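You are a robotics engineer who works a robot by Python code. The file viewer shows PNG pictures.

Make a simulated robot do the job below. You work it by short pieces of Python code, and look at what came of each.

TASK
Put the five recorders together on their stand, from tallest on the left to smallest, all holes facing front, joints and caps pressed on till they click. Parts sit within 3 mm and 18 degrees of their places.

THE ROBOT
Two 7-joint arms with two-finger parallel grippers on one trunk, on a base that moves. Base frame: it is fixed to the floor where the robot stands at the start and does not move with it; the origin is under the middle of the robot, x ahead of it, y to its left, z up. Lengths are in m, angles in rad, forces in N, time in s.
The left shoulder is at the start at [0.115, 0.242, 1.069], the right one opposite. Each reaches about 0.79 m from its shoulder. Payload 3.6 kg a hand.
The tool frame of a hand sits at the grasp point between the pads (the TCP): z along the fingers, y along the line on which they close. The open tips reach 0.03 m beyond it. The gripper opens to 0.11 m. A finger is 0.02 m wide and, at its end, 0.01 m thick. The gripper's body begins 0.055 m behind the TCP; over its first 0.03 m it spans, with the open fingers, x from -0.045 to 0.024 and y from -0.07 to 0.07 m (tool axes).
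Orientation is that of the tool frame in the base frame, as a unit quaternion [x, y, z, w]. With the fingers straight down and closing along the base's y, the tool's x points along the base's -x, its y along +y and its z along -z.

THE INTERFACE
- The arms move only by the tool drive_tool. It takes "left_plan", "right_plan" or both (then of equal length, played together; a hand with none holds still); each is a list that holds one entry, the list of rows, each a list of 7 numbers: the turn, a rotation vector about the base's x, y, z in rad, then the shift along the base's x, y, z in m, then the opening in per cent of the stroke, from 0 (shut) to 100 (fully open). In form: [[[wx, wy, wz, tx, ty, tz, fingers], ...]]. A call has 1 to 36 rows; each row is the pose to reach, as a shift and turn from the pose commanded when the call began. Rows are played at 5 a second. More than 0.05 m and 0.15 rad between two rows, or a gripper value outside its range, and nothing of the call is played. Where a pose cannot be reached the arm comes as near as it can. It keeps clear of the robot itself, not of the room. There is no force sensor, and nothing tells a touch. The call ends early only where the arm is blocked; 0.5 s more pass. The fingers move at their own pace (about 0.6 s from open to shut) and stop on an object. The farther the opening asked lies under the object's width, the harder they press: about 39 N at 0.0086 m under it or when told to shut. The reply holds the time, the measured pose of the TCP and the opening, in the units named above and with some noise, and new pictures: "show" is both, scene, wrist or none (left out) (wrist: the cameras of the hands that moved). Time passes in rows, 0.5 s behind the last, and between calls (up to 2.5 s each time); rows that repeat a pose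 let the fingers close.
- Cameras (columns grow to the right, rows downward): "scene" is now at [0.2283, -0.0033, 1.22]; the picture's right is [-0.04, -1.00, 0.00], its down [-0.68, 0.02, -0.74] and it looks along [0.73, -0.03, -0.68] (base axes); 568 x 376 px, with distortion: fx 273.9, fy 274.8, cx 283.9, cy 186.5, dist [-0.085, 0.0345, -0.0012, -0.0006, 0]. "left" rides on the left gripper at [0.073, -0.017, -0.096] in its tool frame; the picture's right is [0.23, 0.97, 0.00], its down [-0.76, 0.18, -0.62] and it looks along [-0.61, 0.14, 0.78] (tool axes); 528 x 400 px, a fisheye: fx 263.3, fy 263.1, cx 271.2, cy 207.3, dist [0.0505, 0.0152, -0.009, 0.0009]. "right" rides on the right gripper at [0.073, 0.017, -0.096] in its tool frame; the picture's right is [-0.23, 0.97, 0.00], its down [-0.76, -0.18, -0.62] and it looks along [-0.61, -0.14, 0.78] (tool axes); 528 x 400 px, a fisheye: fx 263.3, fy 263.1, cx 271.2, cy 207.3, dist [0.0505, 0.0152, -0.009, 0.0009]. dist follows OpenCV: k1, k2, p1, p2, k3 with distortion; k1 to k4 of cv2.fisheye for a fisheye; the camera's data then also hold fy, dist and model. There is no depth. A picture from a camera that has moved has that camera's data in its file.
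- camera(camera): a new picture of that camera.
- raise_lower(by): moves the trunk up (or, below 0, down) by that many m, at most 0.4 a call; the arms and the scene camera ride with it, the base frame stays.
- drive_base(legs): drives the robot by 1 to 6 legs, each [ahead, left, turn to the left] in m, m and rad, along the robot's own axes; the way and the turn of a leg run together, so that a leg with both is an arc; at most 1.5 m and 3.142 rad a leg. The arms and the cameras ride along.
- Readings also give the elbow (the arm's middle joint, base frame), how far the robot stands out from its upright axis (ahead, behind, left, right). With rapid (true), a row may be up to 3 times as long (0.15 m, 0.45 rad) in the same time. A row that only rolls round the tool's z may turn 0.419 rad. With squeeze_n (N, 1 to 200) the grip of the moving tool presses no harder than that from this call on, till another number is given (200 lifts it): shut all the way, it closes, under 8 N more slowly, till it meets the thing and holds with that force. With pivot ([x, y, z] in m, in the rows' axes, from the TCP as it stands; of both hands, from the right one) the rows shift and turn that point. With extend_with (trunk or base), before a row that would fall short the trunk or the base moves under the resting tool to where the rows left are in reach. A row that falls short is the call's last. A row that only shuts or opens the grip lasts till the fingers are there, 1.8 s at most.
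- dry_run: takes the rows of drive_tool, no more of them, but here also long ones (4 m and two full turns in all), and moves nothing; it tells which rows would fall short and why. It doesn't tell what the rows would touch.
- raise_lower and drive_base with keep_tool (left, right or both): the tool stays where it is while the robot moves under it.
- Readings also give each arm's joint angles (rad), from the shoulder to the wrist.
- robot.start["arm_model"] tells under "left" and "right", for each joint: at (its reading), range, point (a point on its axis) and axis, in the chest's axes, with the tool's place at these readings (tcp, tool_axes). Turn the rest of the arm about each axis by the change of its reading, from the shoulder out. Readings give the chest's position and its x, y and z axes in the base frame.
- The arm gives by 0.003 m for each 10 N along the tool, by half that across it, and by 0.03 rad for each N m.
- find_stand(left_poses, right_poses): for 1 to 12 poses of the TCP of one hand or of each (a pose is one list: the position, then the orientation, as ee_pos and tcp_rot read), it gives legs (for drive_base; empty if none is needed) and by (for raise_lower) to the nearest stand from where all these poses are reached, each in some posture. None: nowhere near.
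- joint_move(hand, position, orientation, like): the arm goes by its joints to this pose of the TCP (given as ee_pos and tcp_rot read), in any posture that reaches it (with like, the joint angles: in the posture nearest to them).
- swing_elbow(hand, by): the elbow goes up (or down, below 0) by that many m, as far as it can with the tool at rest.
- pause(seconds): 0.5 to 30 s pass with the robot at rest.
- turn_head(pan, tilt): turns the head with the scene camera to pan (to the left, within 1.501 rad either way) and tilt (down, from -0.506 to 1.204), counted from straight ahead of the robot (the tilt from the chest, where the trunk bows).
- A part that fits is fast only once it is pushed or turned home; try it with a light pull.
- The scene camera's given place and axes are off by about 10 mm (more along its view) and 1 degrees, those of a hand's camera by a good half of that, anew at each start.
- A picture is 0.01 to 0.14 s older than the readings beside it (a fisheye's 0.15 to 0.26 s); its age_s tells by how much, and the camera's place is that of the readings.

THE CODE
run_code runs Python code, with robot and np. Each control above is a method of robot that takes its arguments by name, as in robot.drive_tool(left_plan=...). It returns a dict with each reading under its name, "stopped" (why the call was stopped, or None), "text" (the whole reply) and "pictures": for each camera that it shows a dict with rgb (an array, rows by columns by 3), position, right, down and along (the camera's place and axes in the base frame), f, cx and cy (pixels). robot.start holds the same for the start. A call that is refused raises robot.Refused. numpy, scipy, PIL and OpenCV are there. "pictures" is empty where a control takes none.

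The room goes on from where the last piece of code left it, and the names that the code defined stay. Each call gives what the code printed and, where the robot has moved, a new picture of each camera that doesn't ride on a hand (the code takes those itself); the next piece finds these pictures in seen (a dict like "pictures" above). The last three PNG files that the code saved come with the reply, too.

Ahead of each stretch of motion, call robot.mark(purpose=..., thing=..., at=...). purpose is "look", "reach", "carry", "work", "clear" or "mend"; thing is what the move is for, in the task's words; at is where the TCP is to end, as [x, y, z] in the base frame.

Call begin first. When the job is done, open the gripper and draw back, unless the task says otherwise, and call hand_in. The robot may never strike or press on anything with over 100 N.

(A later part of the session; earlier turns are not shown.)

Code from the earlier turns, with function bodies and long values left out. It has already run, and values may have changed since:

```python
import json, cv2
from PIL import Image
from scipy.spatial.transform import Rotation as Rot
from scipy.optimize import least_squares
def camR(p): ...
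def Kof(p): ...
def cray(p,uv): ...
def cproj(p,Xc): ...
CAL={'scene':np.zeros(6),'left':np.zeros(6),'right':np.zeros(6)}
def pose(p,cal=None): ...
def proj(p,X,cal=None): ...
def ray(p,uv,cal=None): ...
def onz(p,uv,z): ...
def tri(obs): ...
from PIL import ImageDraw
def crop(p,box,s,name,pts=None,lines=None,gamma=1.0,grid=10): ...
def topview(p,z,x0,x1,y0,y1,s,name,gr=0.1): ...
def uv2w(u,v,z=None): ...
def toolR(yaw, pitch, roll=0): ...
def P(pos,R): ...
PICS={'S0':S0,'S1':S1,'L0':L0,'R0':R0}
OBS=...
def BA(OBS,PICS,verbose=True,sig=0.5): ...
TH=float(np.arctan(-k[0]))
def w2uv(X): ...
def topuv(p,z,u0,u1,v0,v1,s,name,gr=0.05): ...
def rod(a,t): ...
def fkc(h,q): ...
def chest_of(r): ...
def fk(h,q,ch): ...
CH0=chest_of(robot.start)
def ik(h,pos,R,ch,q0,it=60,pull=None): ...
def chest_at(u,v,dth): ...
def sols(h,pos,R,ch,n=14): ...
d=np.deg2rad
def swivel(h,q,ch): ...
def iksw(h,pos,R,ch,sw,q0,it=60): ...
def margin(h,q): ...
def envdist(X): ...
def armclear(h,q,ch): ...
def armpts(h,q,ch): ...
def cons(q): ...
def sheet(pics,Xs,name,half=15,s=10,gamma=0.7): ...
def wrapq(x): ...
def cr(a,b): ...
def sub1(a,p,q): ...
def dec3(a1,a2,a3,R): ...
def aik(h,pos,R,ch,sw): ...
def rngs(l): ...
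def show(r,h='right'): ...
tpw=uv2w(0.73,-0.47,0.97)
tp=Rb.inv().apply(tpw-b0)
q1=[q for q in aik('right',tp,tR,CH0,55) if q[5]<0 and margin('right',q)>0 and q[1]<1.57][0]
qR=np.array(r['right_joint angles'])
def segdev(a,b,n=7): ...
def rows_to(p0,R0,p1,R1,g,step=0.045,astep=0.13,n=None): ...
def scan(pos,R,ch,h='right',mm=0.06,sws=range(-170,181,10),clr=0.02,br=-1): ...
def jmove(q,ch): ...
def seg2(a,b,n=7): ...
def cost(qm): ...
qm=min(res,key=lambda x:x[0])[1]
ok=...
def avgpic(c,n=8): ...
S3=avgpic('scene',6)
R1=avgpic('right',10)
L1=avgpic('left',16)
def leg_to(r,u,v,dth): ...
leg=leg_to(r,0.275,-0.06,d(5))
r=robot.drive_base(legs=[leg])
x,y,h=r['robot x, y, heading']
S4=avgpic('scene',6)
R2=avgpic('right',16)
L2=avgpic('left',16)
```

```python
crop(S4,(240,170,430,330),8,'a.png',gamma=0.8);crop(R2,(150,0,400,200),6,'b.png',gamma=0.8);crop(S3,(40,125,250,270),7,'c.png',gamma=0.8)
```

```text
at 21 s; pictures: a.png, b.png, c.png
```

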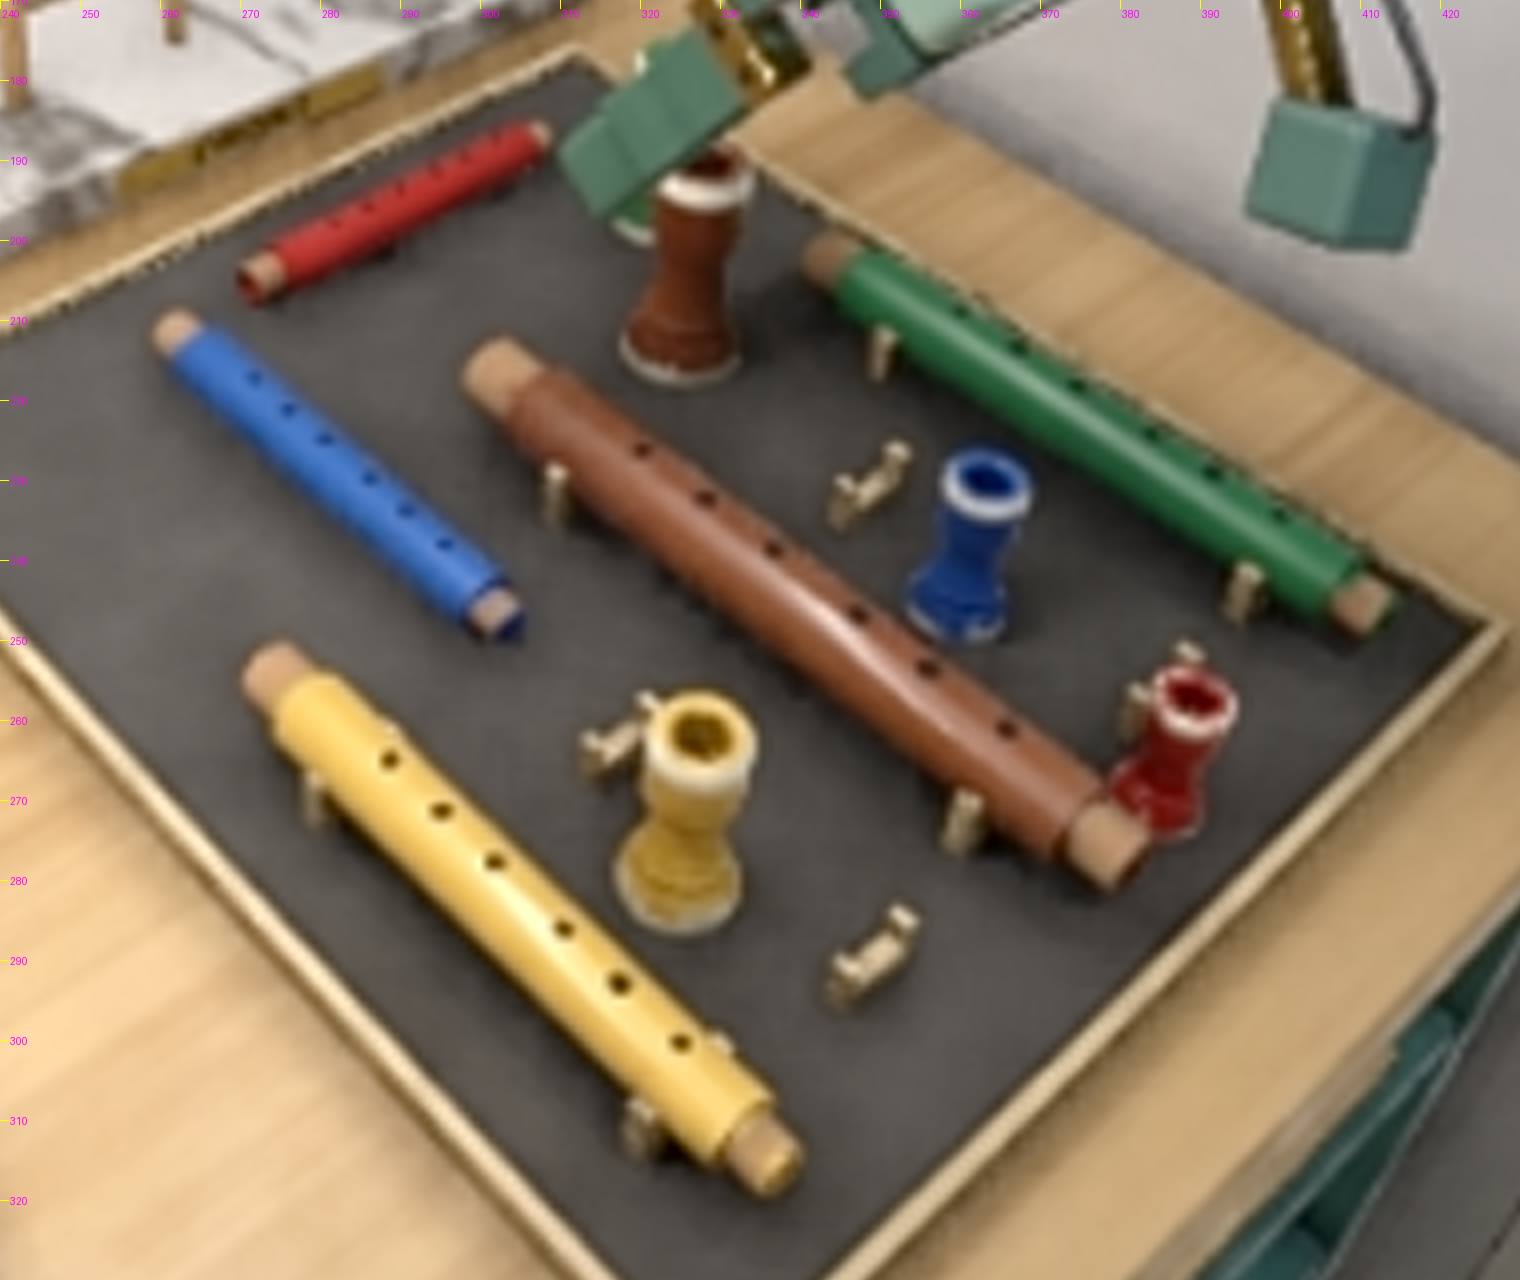

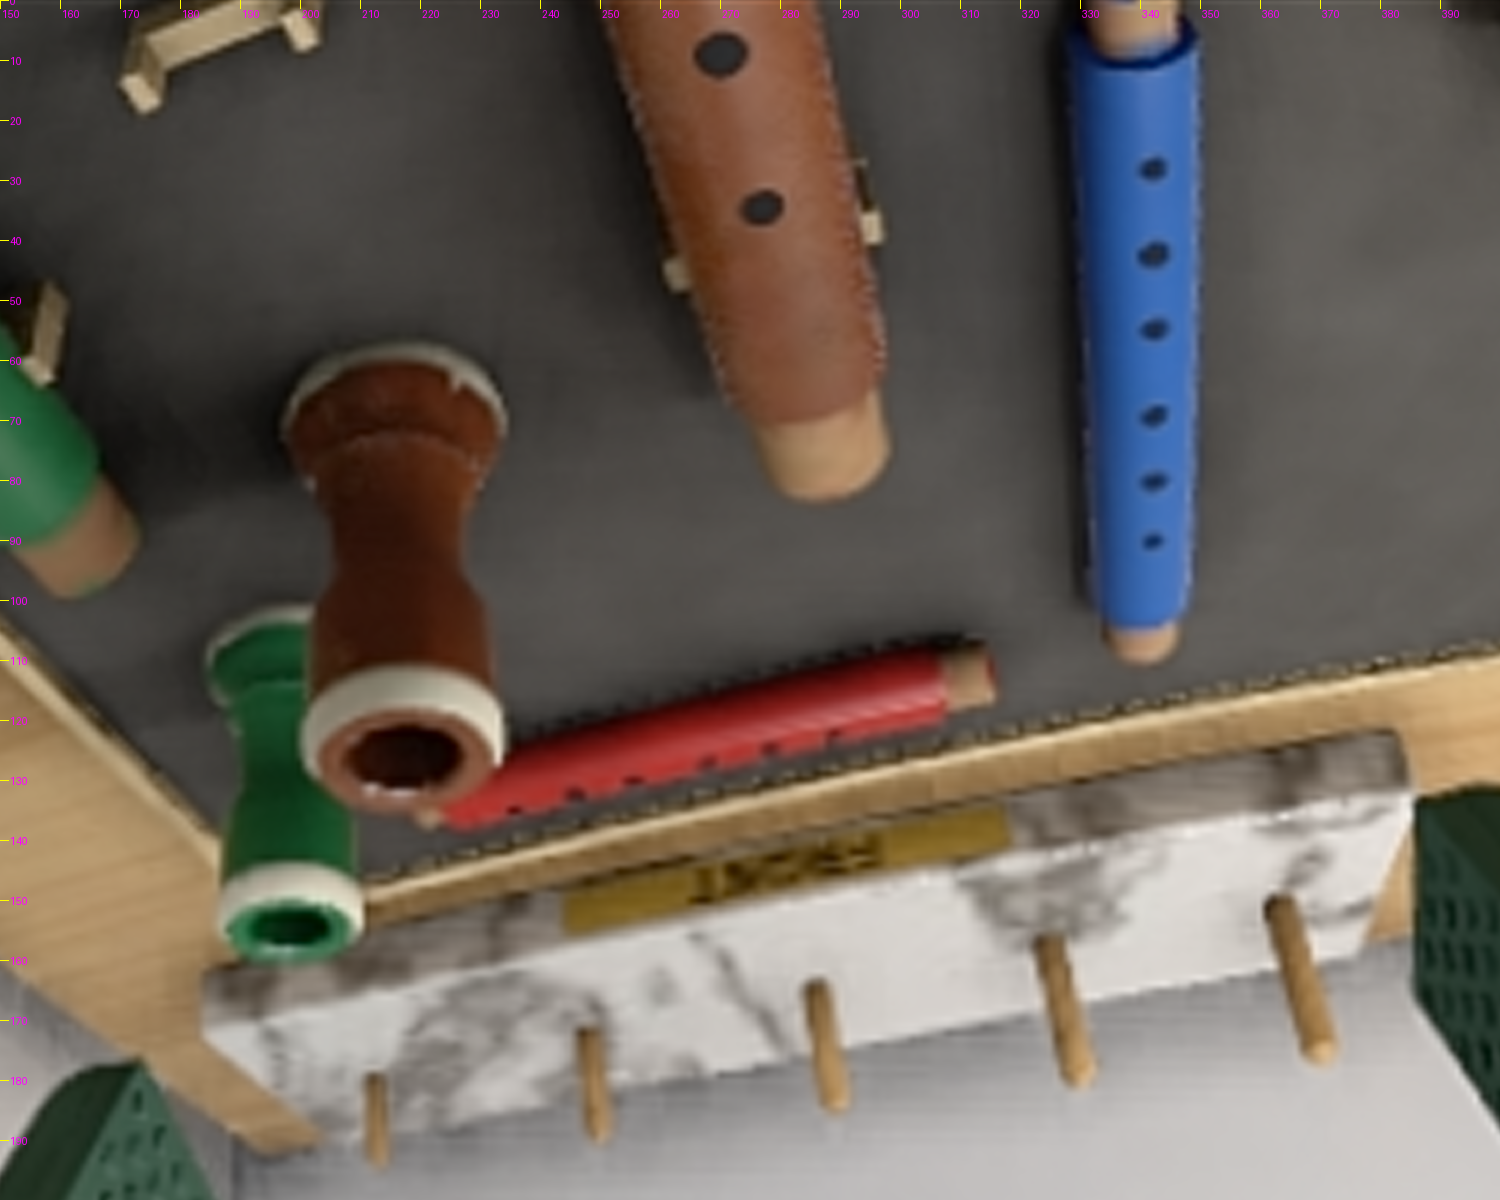

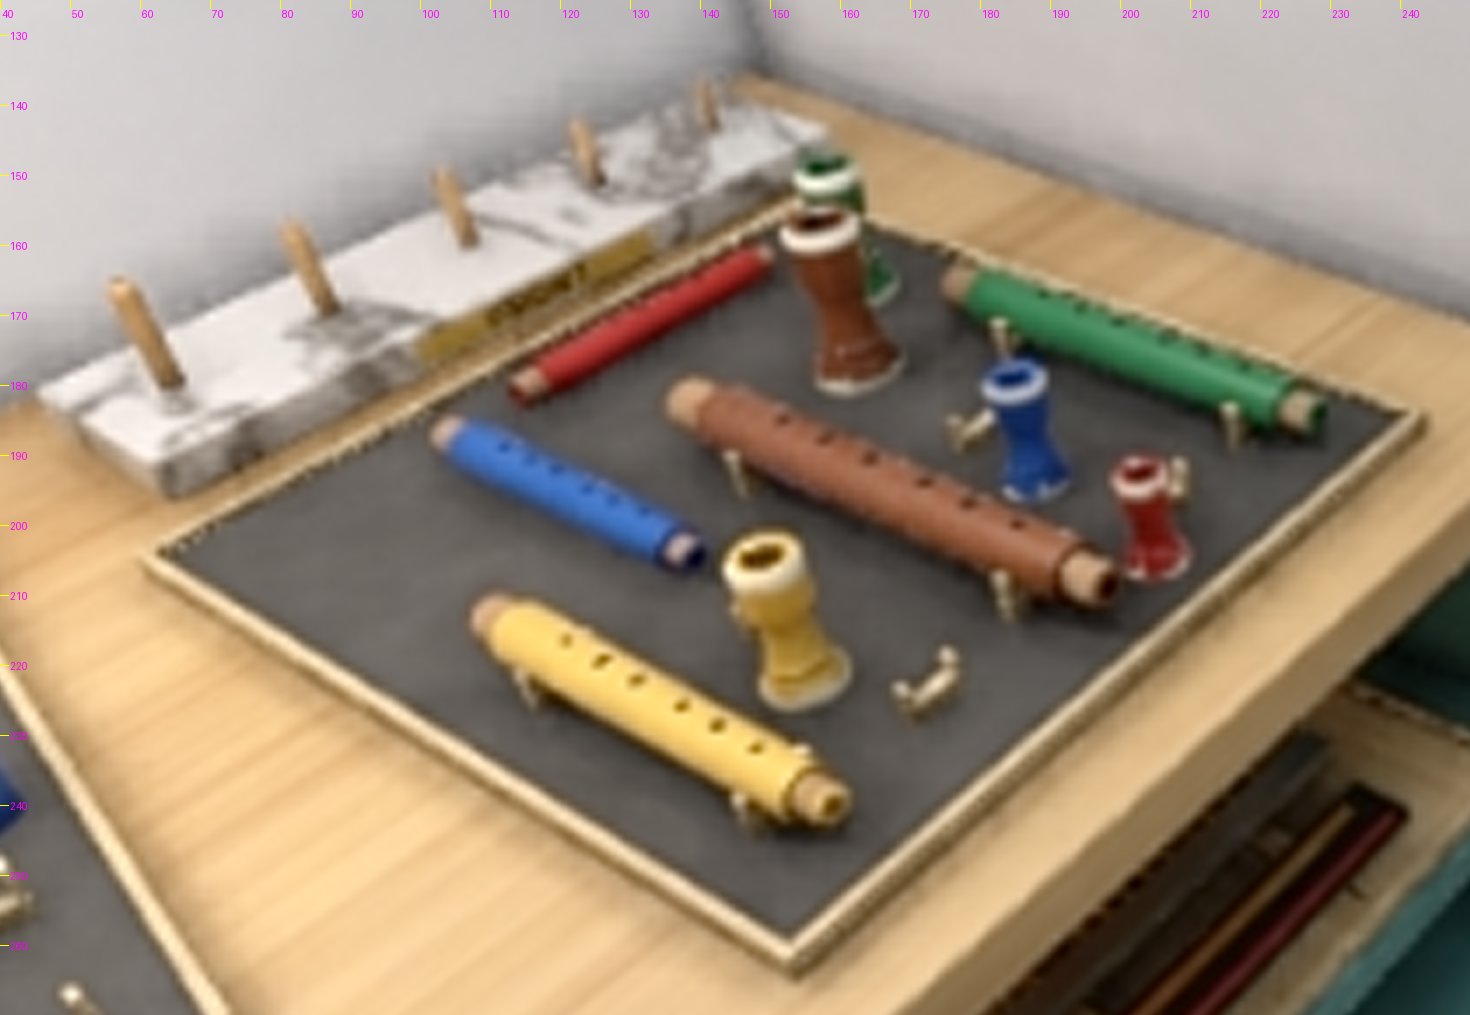

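```python
from scipy import ndimage as ndi
from scipy.sparse import lil_matrix
def gray(p):
    if 'g' not in p: p['g']=p['rgb'].max(2).astype(np.float32)
    return p['g']
def blob(p,uv,rad,search=2.5):
    g=gray(p);u,v=uv;R=int(np.ceil(rad*2+search+3));u0,v0=int(round(u)),int(round(v))
    if u0-R<-rad or v0-R<-rad or u0+R>=g.shape[1]+rad or v0+R>=g.shape[0]+rad: return None
    s=4;M=np.array([[s,0,-(u0-R)*s],[0,s,-(v0-R)*s]],float)
    w=cv2.warpAffine(g,M,(2*R*s+1,2*R*s+1),flags=cv2.INTER_CUBIC,borderMode=cv2.BORDER_REPLICATE)
    k=int(2*(rad+1.6)*s)|1;cl=cv2.morphologyEx(w,cv2.MORPH_CLOSE,cv2.getStructuringElement(cv2.MORPH_ELLIPSE,(k,k)))
    bh=(cl-w)/(cl+10);sm=cv2.GaussianBlur(bh,(0,0),max(rad*0.6,0.5)*s)
    yy,xx=np.mgrid[:w.shape[0],:w.shape[1]];X=xx/s+u0-R;Y=yy/s+v0-R
    sm[np.hypot(X-u,Y-v)>search]=-1;i=np.unravel_index(sm.argmax(),sm.shape);pk=bh[i]
    if pk<0.12: return None
    lab,_=ndi.label(bh>0.45*pk);m=lab==lab[i]
    if m.sum()>np.pi*((rad+1.3)*s)**2: return None
    wt=np.minimum(bh,0.9*pk)*m-0.45*pk*m
    return np.array([(wt*X).sum()/wt.sum(),(wt*Y).sum()/wt.sum()]),pk
for k,p in PICS.items(): p['name']=k;p['grp']=0 if k in('S0','S1','S2','S3','L0','L1','R0','R1') else 1
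DP={}
def pose(p,cal=None):
    c=CAL[p['cam']] if cal is None else cal
    if '_R' not in p: p['_R']=camR(p)
    R=p['_R'];o=np.array(p['position'])+R@c[:3];R=R@Rot.from_rotvec(c[3:]).as_matrix()
    e=DP.get(p.get('name'))
    if e is not None and cal is None: o=o+e[:3];R=Rot.from_rotvec(e[3:]).as_matrix()@R
    return o,R
H4={'ye':[(288.6,264.9),(295.1,271.2),(301.7,277.6),(310.4,286),(317.4,292.9),(325.1,300.1)],'br':[(320.3,226.1),(328.2,232.1),(336.5,238.6),(347.3,246.7),(356,253.4),(365.8,261)],
'gr':[(360,208.9),(367.2,213.3),(374.7,218),(384,224),(391.5,229),(400,234.2)],'bl':[(271.9,217),(276.1,221.1),(280.6,224.9),(286.2,229.8),(290.6,233.8),(295.6,237.9)]}
H3={'ye':[(120.8,216.3),(125.8,219.3),(131,222.1),(137.4,225.8),(142.4,228.6),(147.9,231.7)],'br':[(151.8,185),(157.9,187.6),(164.3,190.4),(172.2,193.9),(178.3,196.8),(185.3,199.9)],'bl':[(111.9,188.6),(115.7,190.6),(119.5,192),(123.9,194.7),(127.7,196.2),(132,198)]}
HR2={'br':{0:(276.9,34.6),1:(270,9)},'gr':{0:(131.7,64.6),1:(116.3,47.5),2:(99.5,28.8)},'bl':{0:(342,90),1:(342.2,80.2),2:(342.3,69.3),3:(342.3,54.8),4:(342.2,42.4),5:(342,28)}}
for c in H4:
    for i in range(6):
        o={}
        for k,uv,rad in (('S4',H4[c][i],1.2),('S3',H3[c][i] if c in H3 else None,1.0),('R2',HR2.get(c,{}).get(i),4 if c!='bl' else 2.3)):
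            if uv is not None:
                b=blob(PICS[k],uv,rad,1.5);o[k]=tuple(b[0]) if b else uv
        if len(o)>1: OBS['h%s%d'%(c,i)]=(o,None)
OBS['RFL'][0].update(S3=(153.3,260.8),S4=(329.8,345.3),R1=(500.5,89),L1=(75,72.5))
OBS['RFR'][0].update(S3=(242,184.4),S4=(427,248.3),R1=(320,153))
OBS['LFR'][0].update(S4=(238.5,339),L1=(145.5,116));OBS['LFL'][0].update(L1=(337,130))
OBS['RBL']=({'S3':(61,204.8),'S4':(217,223.3),'S0':(270.8,121.3),'R2':(407,109)},'rim')
OBS['brft'][0].update(S3=(157,156.5),R2=(217,126.3));OBS['grft'][0].update(S3=(157.8,148.5),R2=(198.5,154.6));OBS['yft'][0].update(S3=(148.7,204.5),S4=(327.3,261.8))
for n in OBS:
    X,e=tri([(PICS[k],v) for k,v in OBS[n][0].items()]);print(n,w2uv(X)[0],dict(zip(OBS[n][0],[x.tolist() for x in e])))
```

```text
kA [ 0.4226 -0.18   -0.0006] {'S1': [0.3, 0.2], 'L0': [0.2, -0.0], 'R0': [0.2, 0.2]}
kB [0.4907 0.3085 0.0062] {'S1': [0.1, -0.1], 'L0': [0.1, -0.1]}
kC [ 0.3622 -0.183   0.0008] {'S1': [0.2, 0.2], 'L0': [0.1, -0.1], 'R0': [0.2, 0.3]}
kD [ 0.0739 -0.5516 -0.0032] {'S1': [-0.2, -0.4], 'R0': [-0.3, -0.4]}
LFL [0.727  0.1367 0.7919] {'S0': [-0.2, 0.1], 'L0': [-0.2, -0.1], 'S1': [-0.5, 0.1], 'L1': [-0.7, 0.3]}
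LFR [ 0.6771 -0.1819  0.7912] {'S0': [-0.3, 0.2], 'S1': [0.1, 0.4], 'S4': [-0.6, -0.3], 'L1': [-0.8, 0.1]}
RFL [ 0.5767 -0.2934  0.7911] {'S0': [0.0, -0.5], 'L0': [-0.1, -0.1], 'S1': [0.2, 0.6], 'R0': [-0.9, -0.7], 'S3': [-0.6, 0.5], 'S4': [-0.4, 0.6], 'R1': [0.2, 1.8], 'L1': [-0.2, -0.3]}
RFR [ 0.588  -0.6165  0.7899] {'S0': [0.4, -0.2], 'S1': [-0.5, 0.5], 'R0': [-0.5, -0.9], 'S3': [0.0, -0.1], 'S4': [-0.5, 0.4], 'R1': [0.4, 1.4]}
tabFR [ 0.5452 -0.6973  0.7795] {'S1': [-0.2, 0.5], 'R0': [0.1, 0.5]}
p1 [0.7619 0.0483 0.8111] {'S0': [-0.1, 0.3], 'S1': [0.0, -0.2], 'L0': [-0.1, 0.2]}
p2 [0.7563 0.0118 0.8111] {'S0': [0.0, -0.0], 'S1': [-0.0, -0.1], 'L0': [0.1, -0.1]}
p3 [ 0.7397 -0.0732  0.811 ] {'S0': [0.0, -0.0], 'S1': [0.0, -0.2], 'L0': [0.1, -0.2]}
p4 [ 0.7343 -0.1065  0.811 ] {'S0': [-0.1, 0.1], 'S1': [0.2, -0.4], 'L0': [0.2, -0.3]}
brend [ 0.5966 -0.4514  0.8132] {'S0': [-0.0, 0.5], 'S1': [-0.0, -0.2], 'R0': [0.1, 0.5]}
yft [ 0.6732 -0.3762  0.8459] {'S0': [0.1, 0.0], 'L0': [0.2, 0.0], 'S3': [-0.2, -0.1], 'S4': [0.2, 0.1]}
brft [ 0.8126 -0.5162  0.8632] {'S0': [0.3, 0.5], 'L0': [-0.2, 0.4], 'S3': [-0.3, 0.3], 'R2': [-0.1, 0.8]}
grft [ 0.8672 -0.56    0.8543] {'S0': [0.2, 0.2], 'L0': [-0.0, -0.1], 'S3': [-0.3, 0.2], 'R2': [-0.1, 1.2]}
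hye0 [ 0.7292 -0.3298  0.8168] {'S4': [-0.0, 0.0], 'S3': [0.0, -0.0]}
hye1 [ 0.7102 -0.3305  0.8163] {'S4': [0.0, -0.0], 'S3': [-0.0, 0.0]}
hye2 [ 0.6912 -0.3309  0.8166] {'S4': [-0.0, 0.0], 'S3': [0.0, -0.0]}
hye3 [ 0.6678 -0.3314  0.8164] {'S4': [-0.1, 0.1], 'S3': [0.1, -0.1]}
hye4 [ 0.6495 -0.3316  0.8169] {'S4': [-0.0, 0.0], 'S3': [0.0, -0.0]}
hye5 [ 0.6307 -0.3322  0.8164] {'S4': [-0.1, 0.1], 'S3': [0.1, -0.1]}
hbr0 [ 0.7625 -0.4472  0.825 ] {'S4': [0.4, 0.6], 'S3': [-0.3, -0.0], 'R2': [-0.3, 1.4]}
hbr1 [ 0.738  -0.4479  0.8251] {'S4': [0.4, 0.6], 'S3': [-0.3, -0.1], 'R2': [-0.3, 1.5]}
hbr2 [ 0.7179 -0.4526  0.8208] {'S4': [-0.1, 0.1], 'S3': [0.0, -0.1]}
hbr3 [ 0.6882 -0.4532  0.821 ] {'S4': [-0.0, 0.0], 'S3': [0.0, -0.0]}
hbr4 [ 0.665  -0.4536  0.8207] {'S4': [-0.1, 0.1], 'S3': [0.0, -0.1]}
hbr5 [ 0.64   -0.454   0.8208] {'S4': [-0.1, 0.1], 'S3': [0.1, -0.1]}
hgr0 [ 0.7488 -0.5688  0.8219] {'S4': [0.3, 0.5], 'R2': [0.6, 1.5]}
hgr1 [ 0.7253 -0.5665  0.8255] {'S4': [0.5, 0.5], 'R2': [1.1, 1.6]}
hgr2 [ 0.7025 -0.5645  0.8286] {'S4': [0.5, 0.3], 'R2': [1.4, 1.2]}
hbl0 [ 0.8656 -0.3882  0.8093] {'S4': [0.2, 0.7], 'S3': [-0.3, -0.2], 'R2': [-0.4, 0.8]}
hbl1 [ 0.8487 -0.3885  0.8094] {'S4': [0.4, 0.5], 'S3': [-0.4, -0.0], 'R2': [-0.4, 0.8]}
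hbl2 [ 0.8314 -0.3892  0.8104] {'S4': [0.5, 0.5], 'S3': [-0.5, 0.2], 'R2': [-0.4, 1.3]}
hbl3 [ 0.8119 -0.3896  0.8094] {'S4': [0.3, 0.7], 'S3': [-0.3, -0.2], 'R2': [-0.4, 1.0]}
hbl4 [ 0.7956 -0.3902  0.8101] {'S4': [0.5, 0.4], 'S3': [-0.4, 0.2], 'R2': [-0.3, 1.2]}
hbl5 [ 0.7788 -0.3909  0.8105] {'S4': [0.8, 0.4], 'S3': [-0.7, 0.2], 'R2': [-0.5, 1.2]}
RBL [ 0.9438 -0.2814  0.794 ] {'S3': [-0.7, -0.4], 'S4': [0.2, -0.2], 'S0': [-0.0, 0.3], 'R2': [-0.1, -0.7]}
at 21 s; pictures: none, as the robot has not moved
```

```python
GRP={}
PRI={'scene':np.array([.008,.008,.014,.015,.015,.015]),'left':np.array([.004,.004,.007,.009,.009,.009]),'right':np.array([.004,.004,.007,.009,.009,.009])}
SIGP={'scene':(0.0005,0.001),'left':(0.0004,0.0015),'right':(0.0004,0.0015)}
EXTRA=[]
def BA(OBS,PICS,verbose=False,ref=1):
    names=[n for n in OBS if len(OBS[n][0])>1];X0=np.array([tri([(PICS[k],v) for k,v in OBS[n][0].items()])[0] for n in names])
    planes=sorted({OBS[n][1] for n in names if isinstance(OBS[n][1],str)});cams=['scene','left','right']
    pics=sorted({k for n in names for k in OBS[n][0]});grps=sorted({PICS[k]['grp'] for k in pics}-{ref})
    iX=18;iP=iX+3*len(names);iD=iP+len(planes);iG=iD+6*len(pics);N=iG+3*len(grps)
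    x0=np.zeros(N);x0[:18]=np.concatenate([CAL[c] for c in cams]);x0[iX:iP]=X0.ravel()
    for j,pl in enumerate(planes): x0[iP+j]=np.mean([X0[i,2] for i,n in enumerate(names) if OBS[n][1]==pl])
    per={k:([j for j,n in enumerate(names) if k in OBS[n][0]]) for k in pics}
    uvs={k:np.array([OBS[names[j]][0][k] for j in per[k]]) for k in pics}
    sg={k:np.array([0.22 if names[j][0]=='h' else 0.5 for j in per[k]])[:,None] for k in pics}
    def ppose(x,m,k):
        p=PICS[k];i=cams.index(p['cam']);o,R=pose(p,x[6*i:6*i+6]);e=x[iD+6*m:iD+6*m+6];o=o+e[:3];R=Rot.from_rotvec(e[3:]).as_matrix()@R
        if p['grp']!=ref:
            g=x[iG+3*grps.index(p['grp']):][:3];Rz=rod([0,0,1.],g[2]);c=np.array([0.28,0.02,0]);o=Rz@(o-c)+c+[g[0],g[1],0];R=Rz@R
        return o,R
    def f(x):
        res=[x[6*i:6*i+6]/PRI[c] for i,c in enumerate(cams)];X=x[iX:iP].reshape(-1,3)
        for m,k in enumerate(pics):
            p=PICS[k];o,R=ppose(x,m,k);res.append(((cproj(p,(X[per[k]]-o)@R)-uvs[k])/sg[k]).ravel())
            a,b=SIGP[p['cam']];res.append(x[iD+6*m:iD+6*m+6]/[a,a,a,b,b,b])
        for j,n in enumerate(names):
            z=OBS[n][1]
            if z is not None: res.append([(X[j,2]-(x[iP+planes.index(z)] if isinstance(z,str) else z))/0.0004])
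        for g in range(len(grps)): res.append(x[iG+3*g:iG+3*g+3]/[.003,.003,.004])
        for fn in EXTRA: res.append(fn(x[:18]))
        return np.concatenate(res)
    s=least_squares(f,x0,loss='soft_l1',f_scale=2,x_scale=0.01,max_nfev=15)
    sd=np.sqrt(np.diag(np.linalg.inv(s.jac.T@s.jac)));x=s.x
    for i,c in enumerate(cams): CAL[c]=x[6*i:6*i+6].copy();print(c,CAL[c],'sd',sd[6*i:6*i+6])
    X=x[iX:iP].reshape(-1,3)
    for m,k in enumerate(pics):
        o,R=ppose(x,m,k);o0,R0_=pose(PICS[k],CAL[PICS[k]['cam']]);DP[k]=np.r_[o-o0,Rot.from_matrix(R@R0_.T).as_rotvec()]
        e=proj(PICS[k],X[per[k]])-uvs[k];print(' ',k,len(e),'rms %.2f'%np.sqrt((e**2).mean()),np.round(x[iD+6*m:iD+6*m+6]*1000,1),[(names[per[k][j]],np.round(e[j],1).tolist()) for j in np.where(np.abs(e).max(1)>0.9)[0]])
    print(dict(zip(planes,np.round(x[iP:iD],4))),'grp',x[iG:],'sdX',np.median(sd[iX:iP].reshape(-1,3),0))
    return dict(zip(names,X))
PT=BA(OBS,PICS)
def autoadd(keys,pref='h',search=1.5,rad0=0.0018):
    for k in keys:
        p=PICS[k];n_=0
        for n in [n for n in PT if n.startswith(pref)]:
            if k in OBS[n][0]: continue
            o,R=pose(p);v=o-PT[n];D=np.linalg.norm(v)
            if v[2]/D<0.42: continue
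            uv=proj(p,PT[n])[0];rad=rad0*p['f']/D
            b=blob(p,uv,max(rad,0.9),search)
            if b and b[1]>0.2 and np.linalg.norm(b[0]-uv)<search: OBS[n][0][k]=tuple(b[0]);n_+=1
        print(k,n_,end='; ')
autoadd(['S0','S1','S2','L1','L0','R1']);PT=BA(OBS,PICS)
def toolpic(p,h='right'):
    m={'right':([0.073,0.017,-0.096],),'left':([0.073,-0.017,-0.096],)}
R_t=Rot.from_quat(r['right_tcp_rot']).as_matrix();p_t=np.array(r['right_ee_pos'])
print('cam in tool',R_t.T@(R2['position']-p_t),'\n',(R_t.T@camR(R2)).T)
tips=np.array([[x,y,z] for y in(-0.055,0.055) for x,z in((-0.01,-0.03),(-0.01,0.03),(0.01,0.03),(0.01,-0.03))])
uv=proj(R2,p_t+tips@R_t.T,CAL['right'])
I1=crop(R2,(90,160,210,310),6,None,lines=[uv[:4]],gamma=0.6);I2=crop(R2,(370,120,490,270),6,None,lines=[uv[4:]],gamma=0.6)
Image.fromarray(np.hstack([I1,I2])).save('a.png')
```

```text
scene [ 0.01    0.0019 -0.0145 -0.0048  0.0082 -0.0079] sd [0.002  0.002  0.0016 0.0026 0.0025 0.002 ]
left [ 0.0012  0.0017 -0.0028 -0.0032  0.0081  0.0049] sd [0.0025 0.0022 0.0023 0.0034 0.004  0.0026]
right [ 0.0011 -0.0013  0.0099  0.0024 -0.0048 -0.0019] sd [0.0027 0.002  0.0017 0.003  0.0034 0.0024]
  L0 12 rms 0.23 [-0.   0.1  0.   0.6  0.3  0.7] []
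  L1 3 rms 0.21 [ 0.  -0.1 -0.  -0.4 -0.3 -0.7] []
  R0 7 rms 0.33 [-0.  -0.  -0.1 -0.4  0.7 -0.1] []
  R1 2 rms 0.27 [ 0.1  0.1  0.2  0.8 -1.7  0.5] []
  R2 14 rms 0.21 [-0.  -0.1 -0.2 -1.   0.6 -0.3] [('RBL', [-0.3, -1.1])]
  S0 13 rms 0.29 [-0.1 -0.1  0.1 -0.5  0.  -0.1] [('RFL', [0.1, -0.9])]
  S1 14 rms 0.23 [ 0.  -0.1 -0.1  0.1 -0.1  0.1] []
  S3 24 rms 0.15 [-0.  -0.   0.1 -0.  -0.1 -0.1] []
  S4 26 rms 0.12 [ 0.   0.2 -0.1  0.5 -0.   0.1] []
{'rim': np.float64(0.7897), 'tab': np.float64(0.7791)} grp [-0.0003 -0.0006  0.0034] sdX [0.0023 0.0024 0.0025]
S0 12; S1 3; S2 13; L1 11; L0 9; R1 0; scene [ 0.0101  0.0023 -0.0146 -0.0038  0.0085 -0.0095] sd [0.0016 0.0017 0.0015 0.0021 0.0021 0.0018]
left [ 0.0002  0.0011 -0.0018 -0.0035  0.0094  0.0066] sd [0.0021 0.0021 0.0021 0.0028 0.0033 0.0024]
right [ 0.0001 -0.0014  0.0099  0.0016 -0.0031 -0.0026] sd [0.0024 0.0019 0.0016 0.0025 0.0031 0.0023]
  L0 21 rms 0.31 [-0.   0.1  0.   0.3  0.2  1.4] [('brft', [-0.3, 1.4])]
  L1 14 rms 0.18 [ 0.  -0.1 -0.   0.3 -0.3 -1.5] []
  R0 7 rms 0.39 [-0.  -0.  -0.  -0.5  0.3 -0.2] []
  R1 2 rms 0.32 [ 0.1  0.1  0.3  1.  -2.   0.5] []
  R2 14 rms 0.20 [-0.  -0.1 -0.3 -1.1  0.9  0. ] [('RBL', [-0.3, -1.0])]
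  S0 25 rms 0.23 [-0.   0.1  0.1 -0.4  0.   0.1] []
  S1 17 rms 0.23 [ 0.1 -0.1 -0.1  0.1 -0.1 -0.1] []
  S2 13 rms 0.09 [-0.1  0.1  0.  -0.  -0.1 -0.3] []
  S3 24 rms 0.19 [-0.1 -0.2  0.1 -0.4 -0.1  0.1] []
  S4 26 rms 0.18 [-0.   0.1 -0.2  0.4  0.3  0. ] []
{'rim': np.float64(0.7898), 'tab': np.float64(0.7793)} grp [ 0.     -0.      0.0018] sdX [0.0021 0.0021 0.0022]
cam in tool [ 0.0721  0.0164 -0.0966] 
 [[-0.2259  0.9741 -0.0023]
 [-0.7615 -0.1781 -0.6232]
 [-0.6075 -0.1391  0.7821]]
at 21 s; pictures: a.png
```

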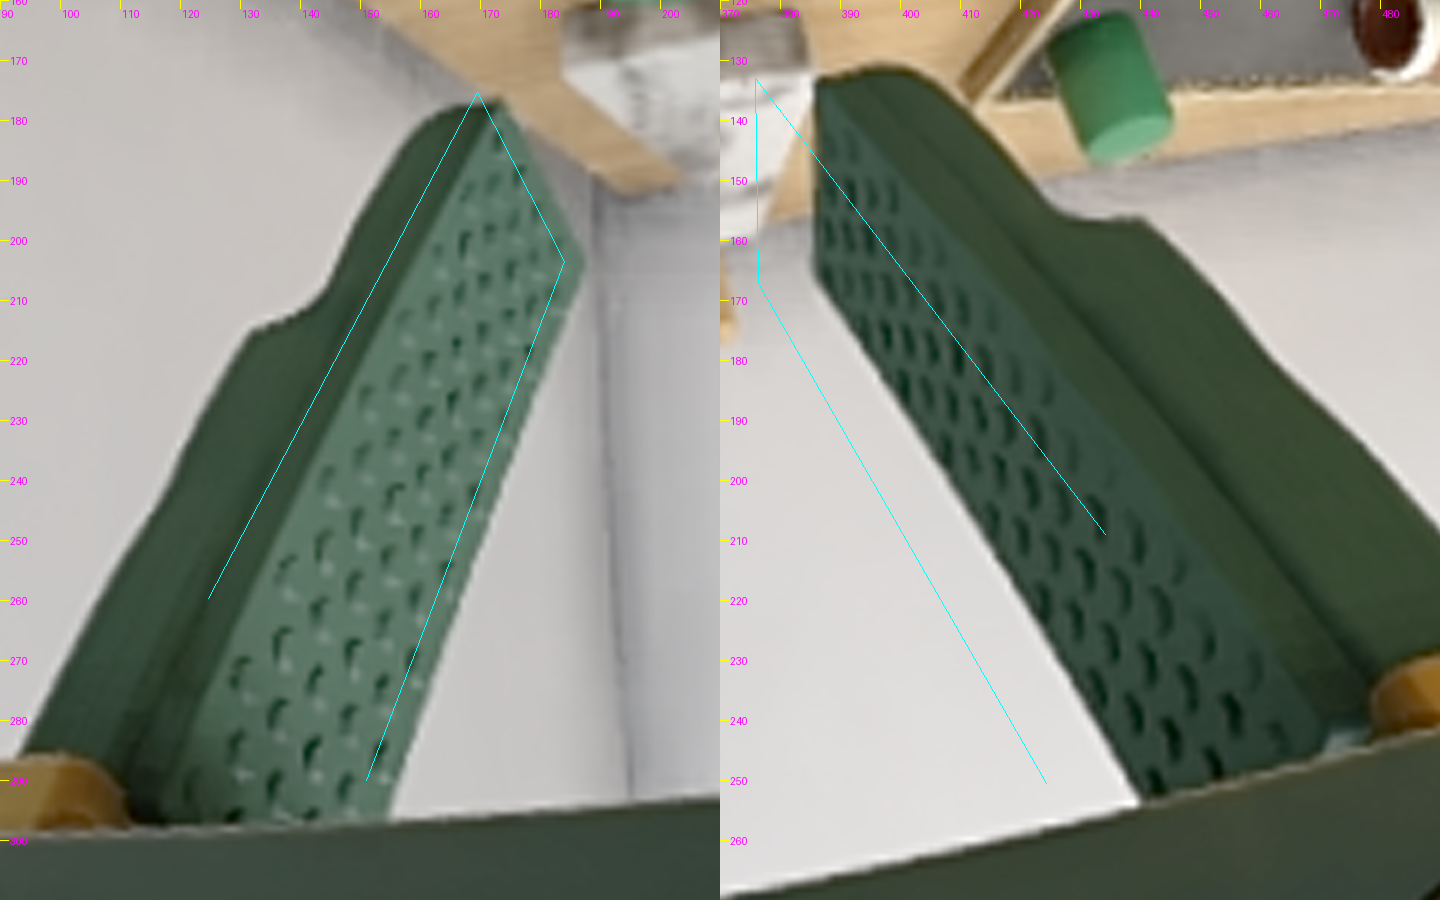

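```python
TC={}
for h in ('left','right'):
    p=robot.start['pictures'][h];Rt=Rot.from_quat(robot.start[h+'_tcp_rot']).as_matrix();print(h,Rt.T@(p['position']-np.array(robot.start[h+'_ee_pos'])),'\n',(Rt.T@camR(p)).T)
for h,s in (('left',-1),('right',1)):
    al=np.array([-0.6069,-0.1416*s,0.7821]);al/=np.linalg.norm(al);ri=np.array([-0.2272*s,0.9738,0]);ri-=al*(al@ri);ri/=np.linalg.norm(ri)
    TC[h]=(np.array([0.0728,0.017*s,-0.096]),np.array([ri,np.cross(al,ri),al]).T);print(TC[h][1].T)
def tproj(h,X,cal=None):
    c=CAL[h] if cal is None else cal;o,R=TC[h];o=o+R@c[:3];R=R@Rot.from_rotvec(c[3:]).as_matrix()
    return cproj(R2,(np.atleast_2d(X)-o)@R)
def toolpose(p):
    o,R=pose(p);c=CAL[p['cam']];oc,Rc=TC[p['cam']];oc=oc+Rc@c[:3];Rc=Rc@Rot.from_rotvec(c[3:]).as_matrix()
    Rt=R@Rc.T;return o-Rt@oc,Rt
I=[crop(R2,(160,165,200,215),16,None,gamma=0.6,grid=5),crop(R2,(370,125,410,175),16,None,gamma=0.6,grid=5)]
Image.fromarray(np.hstack(I)).save('a.png')
I=[crop(L2,(145,125,185,175),16,None,gamma=0.6,grid=5),crop(L1,(345,165,385,215),16,None,gamma=0.6,grid=5)]
Image.fromarray(np.hstack(I)).save('b.png')
```

```text
left [ 0.0726 -0.0177 -0.0953] 
 [[ 0.2271  0.9739 -0.0002]
 [-0.7602  0.1772 -0.6251]
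 [-0.6087  0.1422  0.7805]]
right [ 0.0732  0.0182 -0.0966] 
 [[-0.2269  0.9739  0.001 ]
 [-0.7621 -0.1769 -0.6229]
 [-0.6064 -0.1421  0.7823]]
[[ 0.2272  0.9738 -0.    ]
 [-0.7616  0.1777 -0.6232]
 [-0.6069  0.1416  0.7821]]
[[-0.2272  0.9738  0.    ]
 [-0.7616 -0.1777 -0.6232]
 [-0.6069 -0.1416  0.7821]]
at 21 s; pictures: a.png, b.png
```

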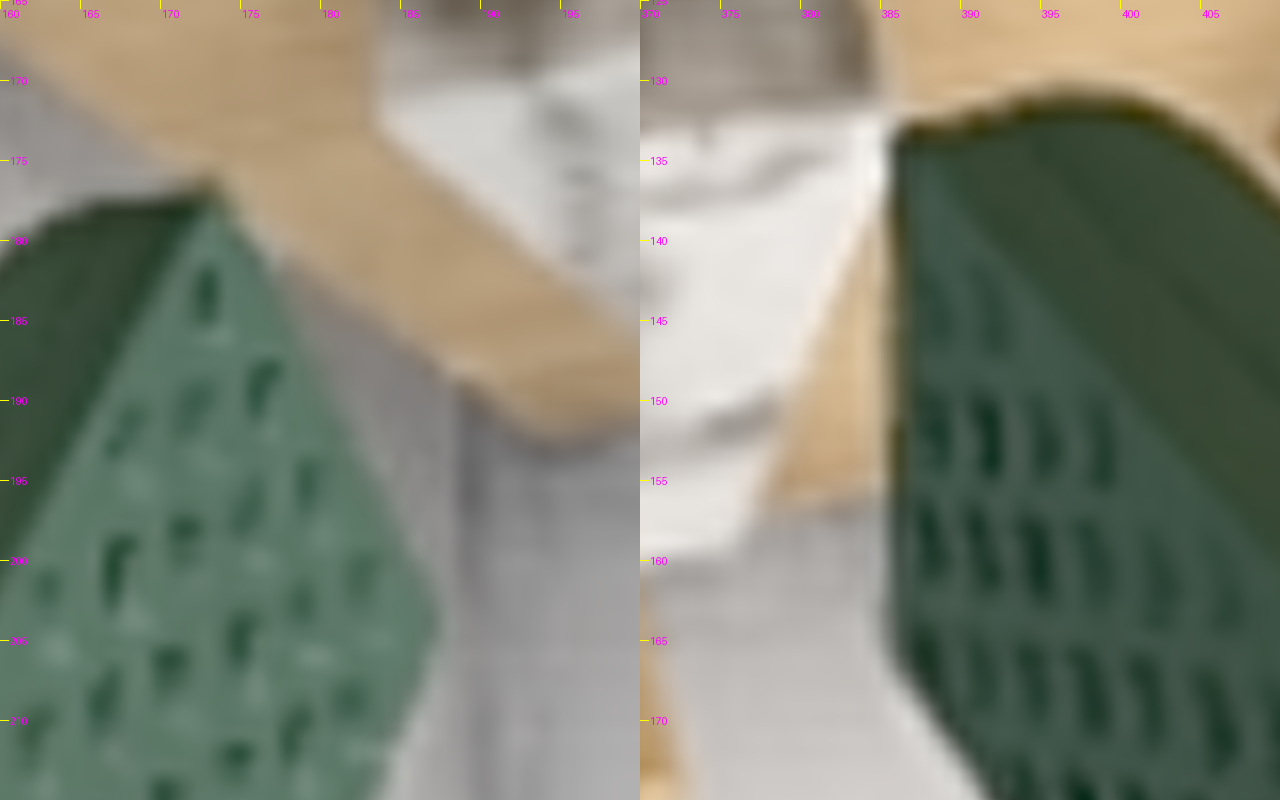

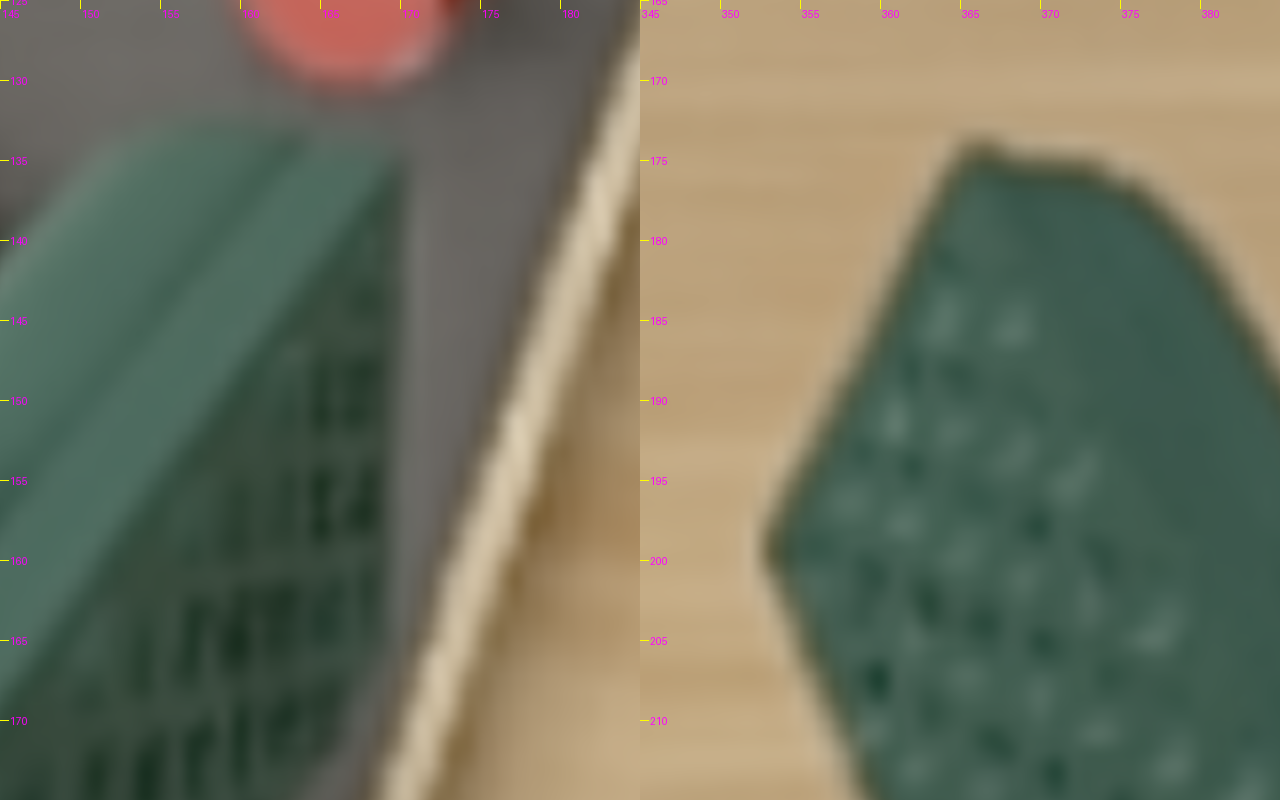

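```python
TIP=np.array([[0.01,-0.055,0.03],[-0.01,-0.055,0.03],[0.01,0.055,0.03],[-0.01,0.055,0.03]])
TIPUV={'right':np.array([(173.5,175.8),(187.9,203.4),(385.6,132.8),(385.4,166.0)]),'left':np.array([(170.3,134),(169.0,167.0),(365.4,173.5),(352.3,199.3)])}
def tipres(x):
    return np.r_[((tproj('left',TIP,x[6:12])-TIPUV['left'])/0.6).ravel(),((tproj('right',TIP,x[12:18])-TIPUV['right'])/0.6).ravel()]
EXTRA[:]=[tipres]
PT=BA(OBS,PICS)
print(tproj('right',TIP)-TIPUV['right'],tproj('left',TIP)-TIPUV['left'])
uv=tproj('right',tips)
I1=crop(R2,(90,160,210,310),6,None,lines=[uv[:4]],gamma=0.6);I2=crop(R2,(370,120,490,270),6,None,lines=[uv[4:]],gamma=0.6)
Image.fromarray(np.hstack([I1,I2])).save('a.png')
for n in PT: print(n,w2uv(PT[n])[0],end=' | ')
```

```text
scene [ 0.0105  0.0033 -0.0127 -0.0005  0.0087 -0.0094] sd [0.0011 0.0011 0.0008 0.0018 0.0016 0.0013]
left [ 0.0004  0.0004  0.0015 -0.0066  0.0073  0.0054] sd [0.0004 0.0004 0.0005 0.0023 0.0021 0.0016]
right [-0.0041 -0.0009  0.0133  0.0004  0.0006 -0.0014] sd [0.0004 0.0004 0.0004 0.0024 0.0024 0.0016]
  L0 21 rms 0.32 [0.  0.  0.1 0.1 0.3 1.6] [('brft', [-0.2, 1.4])]
  L1 14 rms 0.22 [ 0.1 -0.1  0.2 -0.5 -1.  -0.9] []
  R0 7 rms 0.42 [ 0.   0.   0.  -0.2 -0.3 -0.1] []
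  R1 2 rms 0.23 [ 0.   0.2  0.2  0.8 -0.9  1. ] []
  R2 14 rms 0.25 [-0.1 -0.  -0.4 -1.2  1.6 -0.3] [('RBL', [-0.5, -1.2])]
  S0 25 rms 0.25 [-0.2  0.   0.1 -0.7  0.4 -0.1] []
  S1 17 rms 0.23 [ 0.2 -0.2 -0.2 -0.1 -0.3 -0.3] []
  S2 13 rms 0.09 [-0.1 -0.   0.  -0.3  0.  -0.4] []
  S3 24 rms 0.20 [-0.1  0.1  0.1  0.3 -0.2  0.6] []
  S4 26 rms 0.17 [ 0.2  0.1 -0.1  0.2 -0.2  0.3] []
{'rim': np.float64(0.7878), 'tab': np.float64(0.7772)} grp [-0.0002 -0.0007  0.0019] sdX [0.0011 0.0009 0.001 ]
[[-0.0061 -0.605 ]
 [ 0.2696  0.7715]
 [-0.2172 -0.5478]
 [-0.2189  1.016 ]] [[ 0.0496 -0.0696]
 [ 0.5799 -0.9028]
 [-0.0641 -0.1512]
 [-0.3601  0.8342]]
kA [ 0.4249 -0.1809 -0.    ] | kB [0.4932 0.3076 0.    ] | kC [ 0.3648 -0.1841 -0.    ] | kD [ 0.0784 -0.5526 -0.    ] | LFL [0.7288 0.1361 0.7878] | LFR [ 0.679  -0.1829  0.7878] | RFL [ 0.5792 -0.2954  0.7876] | RFR [ 0.5898 -0.6193  0.7878] | tabFR [ 0.546  -0.6997  0.7772] | p1 [0.7615 0.0481 0.8091] | p2 [0.7564 0.0115 0.8088] | p3 [ 0.741  -0.0735  0.8079] | p4 [ 0.736  -0.1069  0.8076] | brend [ 0.5999 -0.455   0.8084] | yft [ 0.6763 -0.3783  0.8415] | brft [ 0.8199 -0.5212  0.8581] | grft [ 0.8732 -0.564   0.8497] | hye0 [ 0.73   -0.3305  0.8151] | hye1 [ 0.7113 -0.3313  0.8143] | hye2 [ 0.6924 -0.3319  0.8141] | hye3 [ 0.6691 -0.3325  0.8143] | hye4 [ 0.6511 -0.333   0.8141] | hye5 [ 0.6325 -0.3338  0.8134] | hbr0 [ 0.7681 -0.4516  0.8199] | hbr1 [ 0.7441 -0.4525  0.8192] | hbr2 [ 0.7184 -0.4527  0.8201] | hbr3 [ 0.6894 -0.4539  0.8196] | hbr4 [ 0.6661 -0.4545  0.8193] | hbr5 [ 0.642  -0.4556  0.8182] | hgr0 [ 0.7542 -0.5742  0.8172] | hgr1 [ 0.7327 -0.5751  0.8168] | hgr2 [ 0.711  -0.5758  0.8168] | hbl0 [ 0.8714 -0.3914  0.8047] | hbl1 [ 0.8546 -0.3918  0.8046] | hbl2 [ 0.8373 -0.3926  0.8051] | hbl3 [ 0.8177 -0.3931  0.8043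] | hbl4 [ 0.8016 -0.3937  0.8046] | hbl5 [ 0.7846 -0.3944  0.805 ] | RBL [ 0.9515 -0.2835  0.788 ] |
at 21 s; pictures: a.png
```

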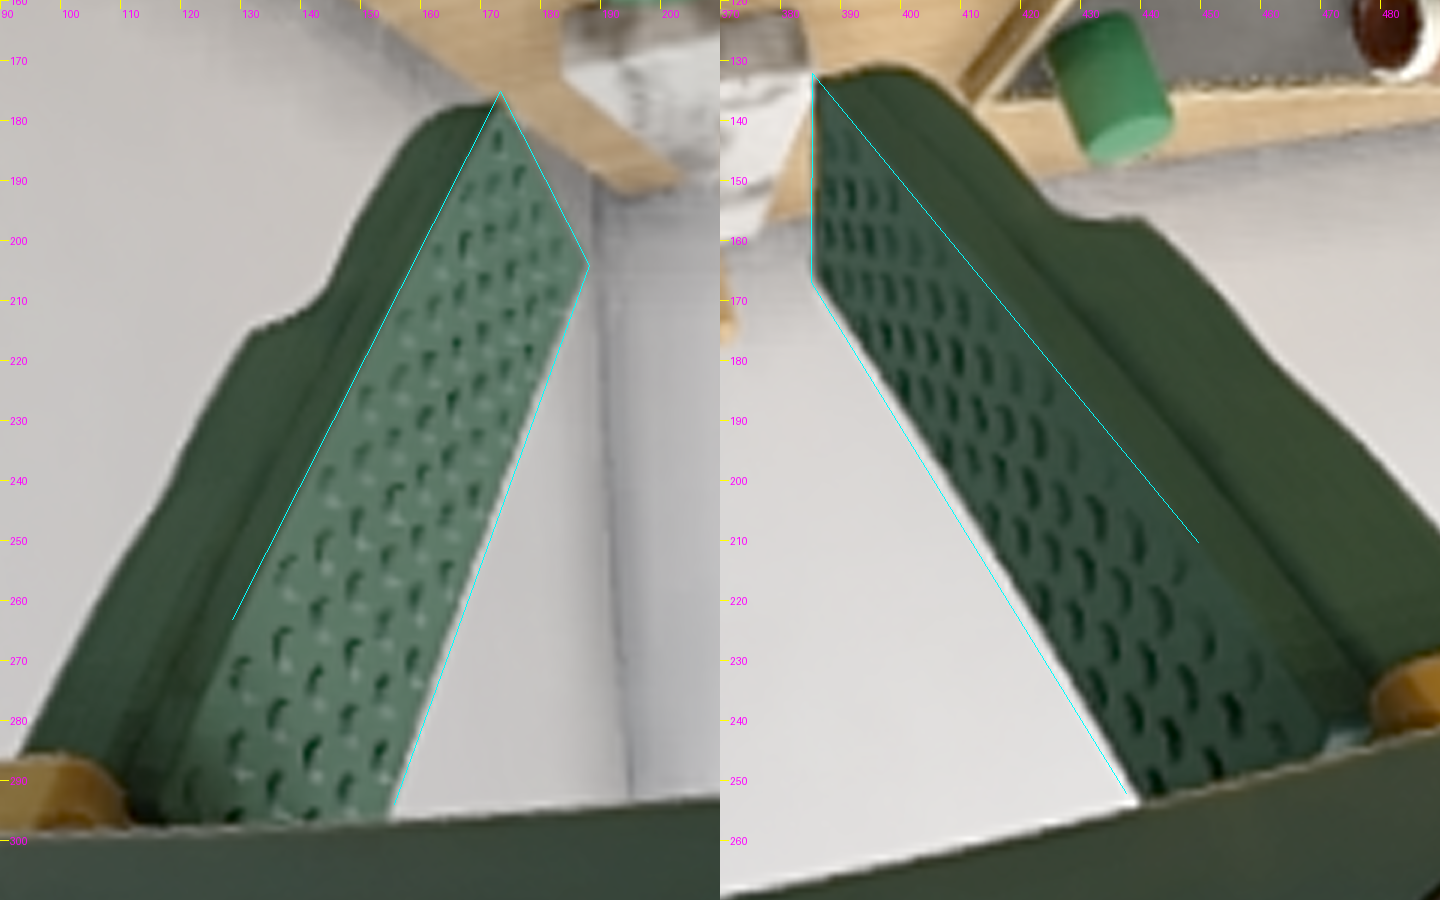

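```python
pt_,Rt_=toolpose(R2)
def planeview(p,o,ex,ey,xr,yr,s,name=None,gr=0.02,gamma=0.8,col=(0,200,200)):
    xs=np.arange(xr[0],xr[1],1/s);ys=np.arange(yr[1],yr[0],-1/s);X,Y=np.meshgrid(xs,ys)
    uv=proj(p,o+X.reshape(-1,1)*ex+Y.reshape(-1,1)*ey).reshape(*X.shape,2).astype(np.float32)
    im=cv2.remap((np.clip(p['rgb']/255.,0,1)**gamma*255).astype(np.float32),uv[...,0],uv[...,1],cv2.INTER_CUBIC)
    I=Image.fromarray(np.clip(im,0,255).astype(np.uint8));D=ImageDraw.Draw(I,'RGBA')
    if gr:
        for x in np.arange(np.ceil(xr[0]/gr-1e-6)*gr,xr[1],gr):
            D.line([((x-xr[0])*s,0),((x-xr[0])*s,I.size[1])],fill=col+(200 if abs(x)<1e-6 else 70,));D.text(((x-xr[0])*s+2,2),'%d'%round(x*1000),fill=(255,0,0))
        for y in np.arange(np.ceil(yr[0]/gr-1e-6)*gr,yr[1],gr):
            D.line([(0,(yr[1]-y)*s),(I.size[0],(yr[1]-y)*s)],fill=col+(200 if abs(y)<1e-6 else 70,));D.text((2,(yr[1]-y)*s),'%d'%round(y*1000),fill=(255,0,0))
    if name: I.save(name)
    return I
print('scene cam in tool',Rt_.T@(pose(S4)[0]-pt_))
I1=planeview(S4,pt_+0.017*Rt_[:,1],-Rt_[:,2],-Rt_[:,0],(-0.05,0.26),(-0.13,0.09),4000,'a.png')
```

```text
scene cam in tool [ 0.0581  0.3577 -0.3807]
at 21 s; pictures: a.png
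```

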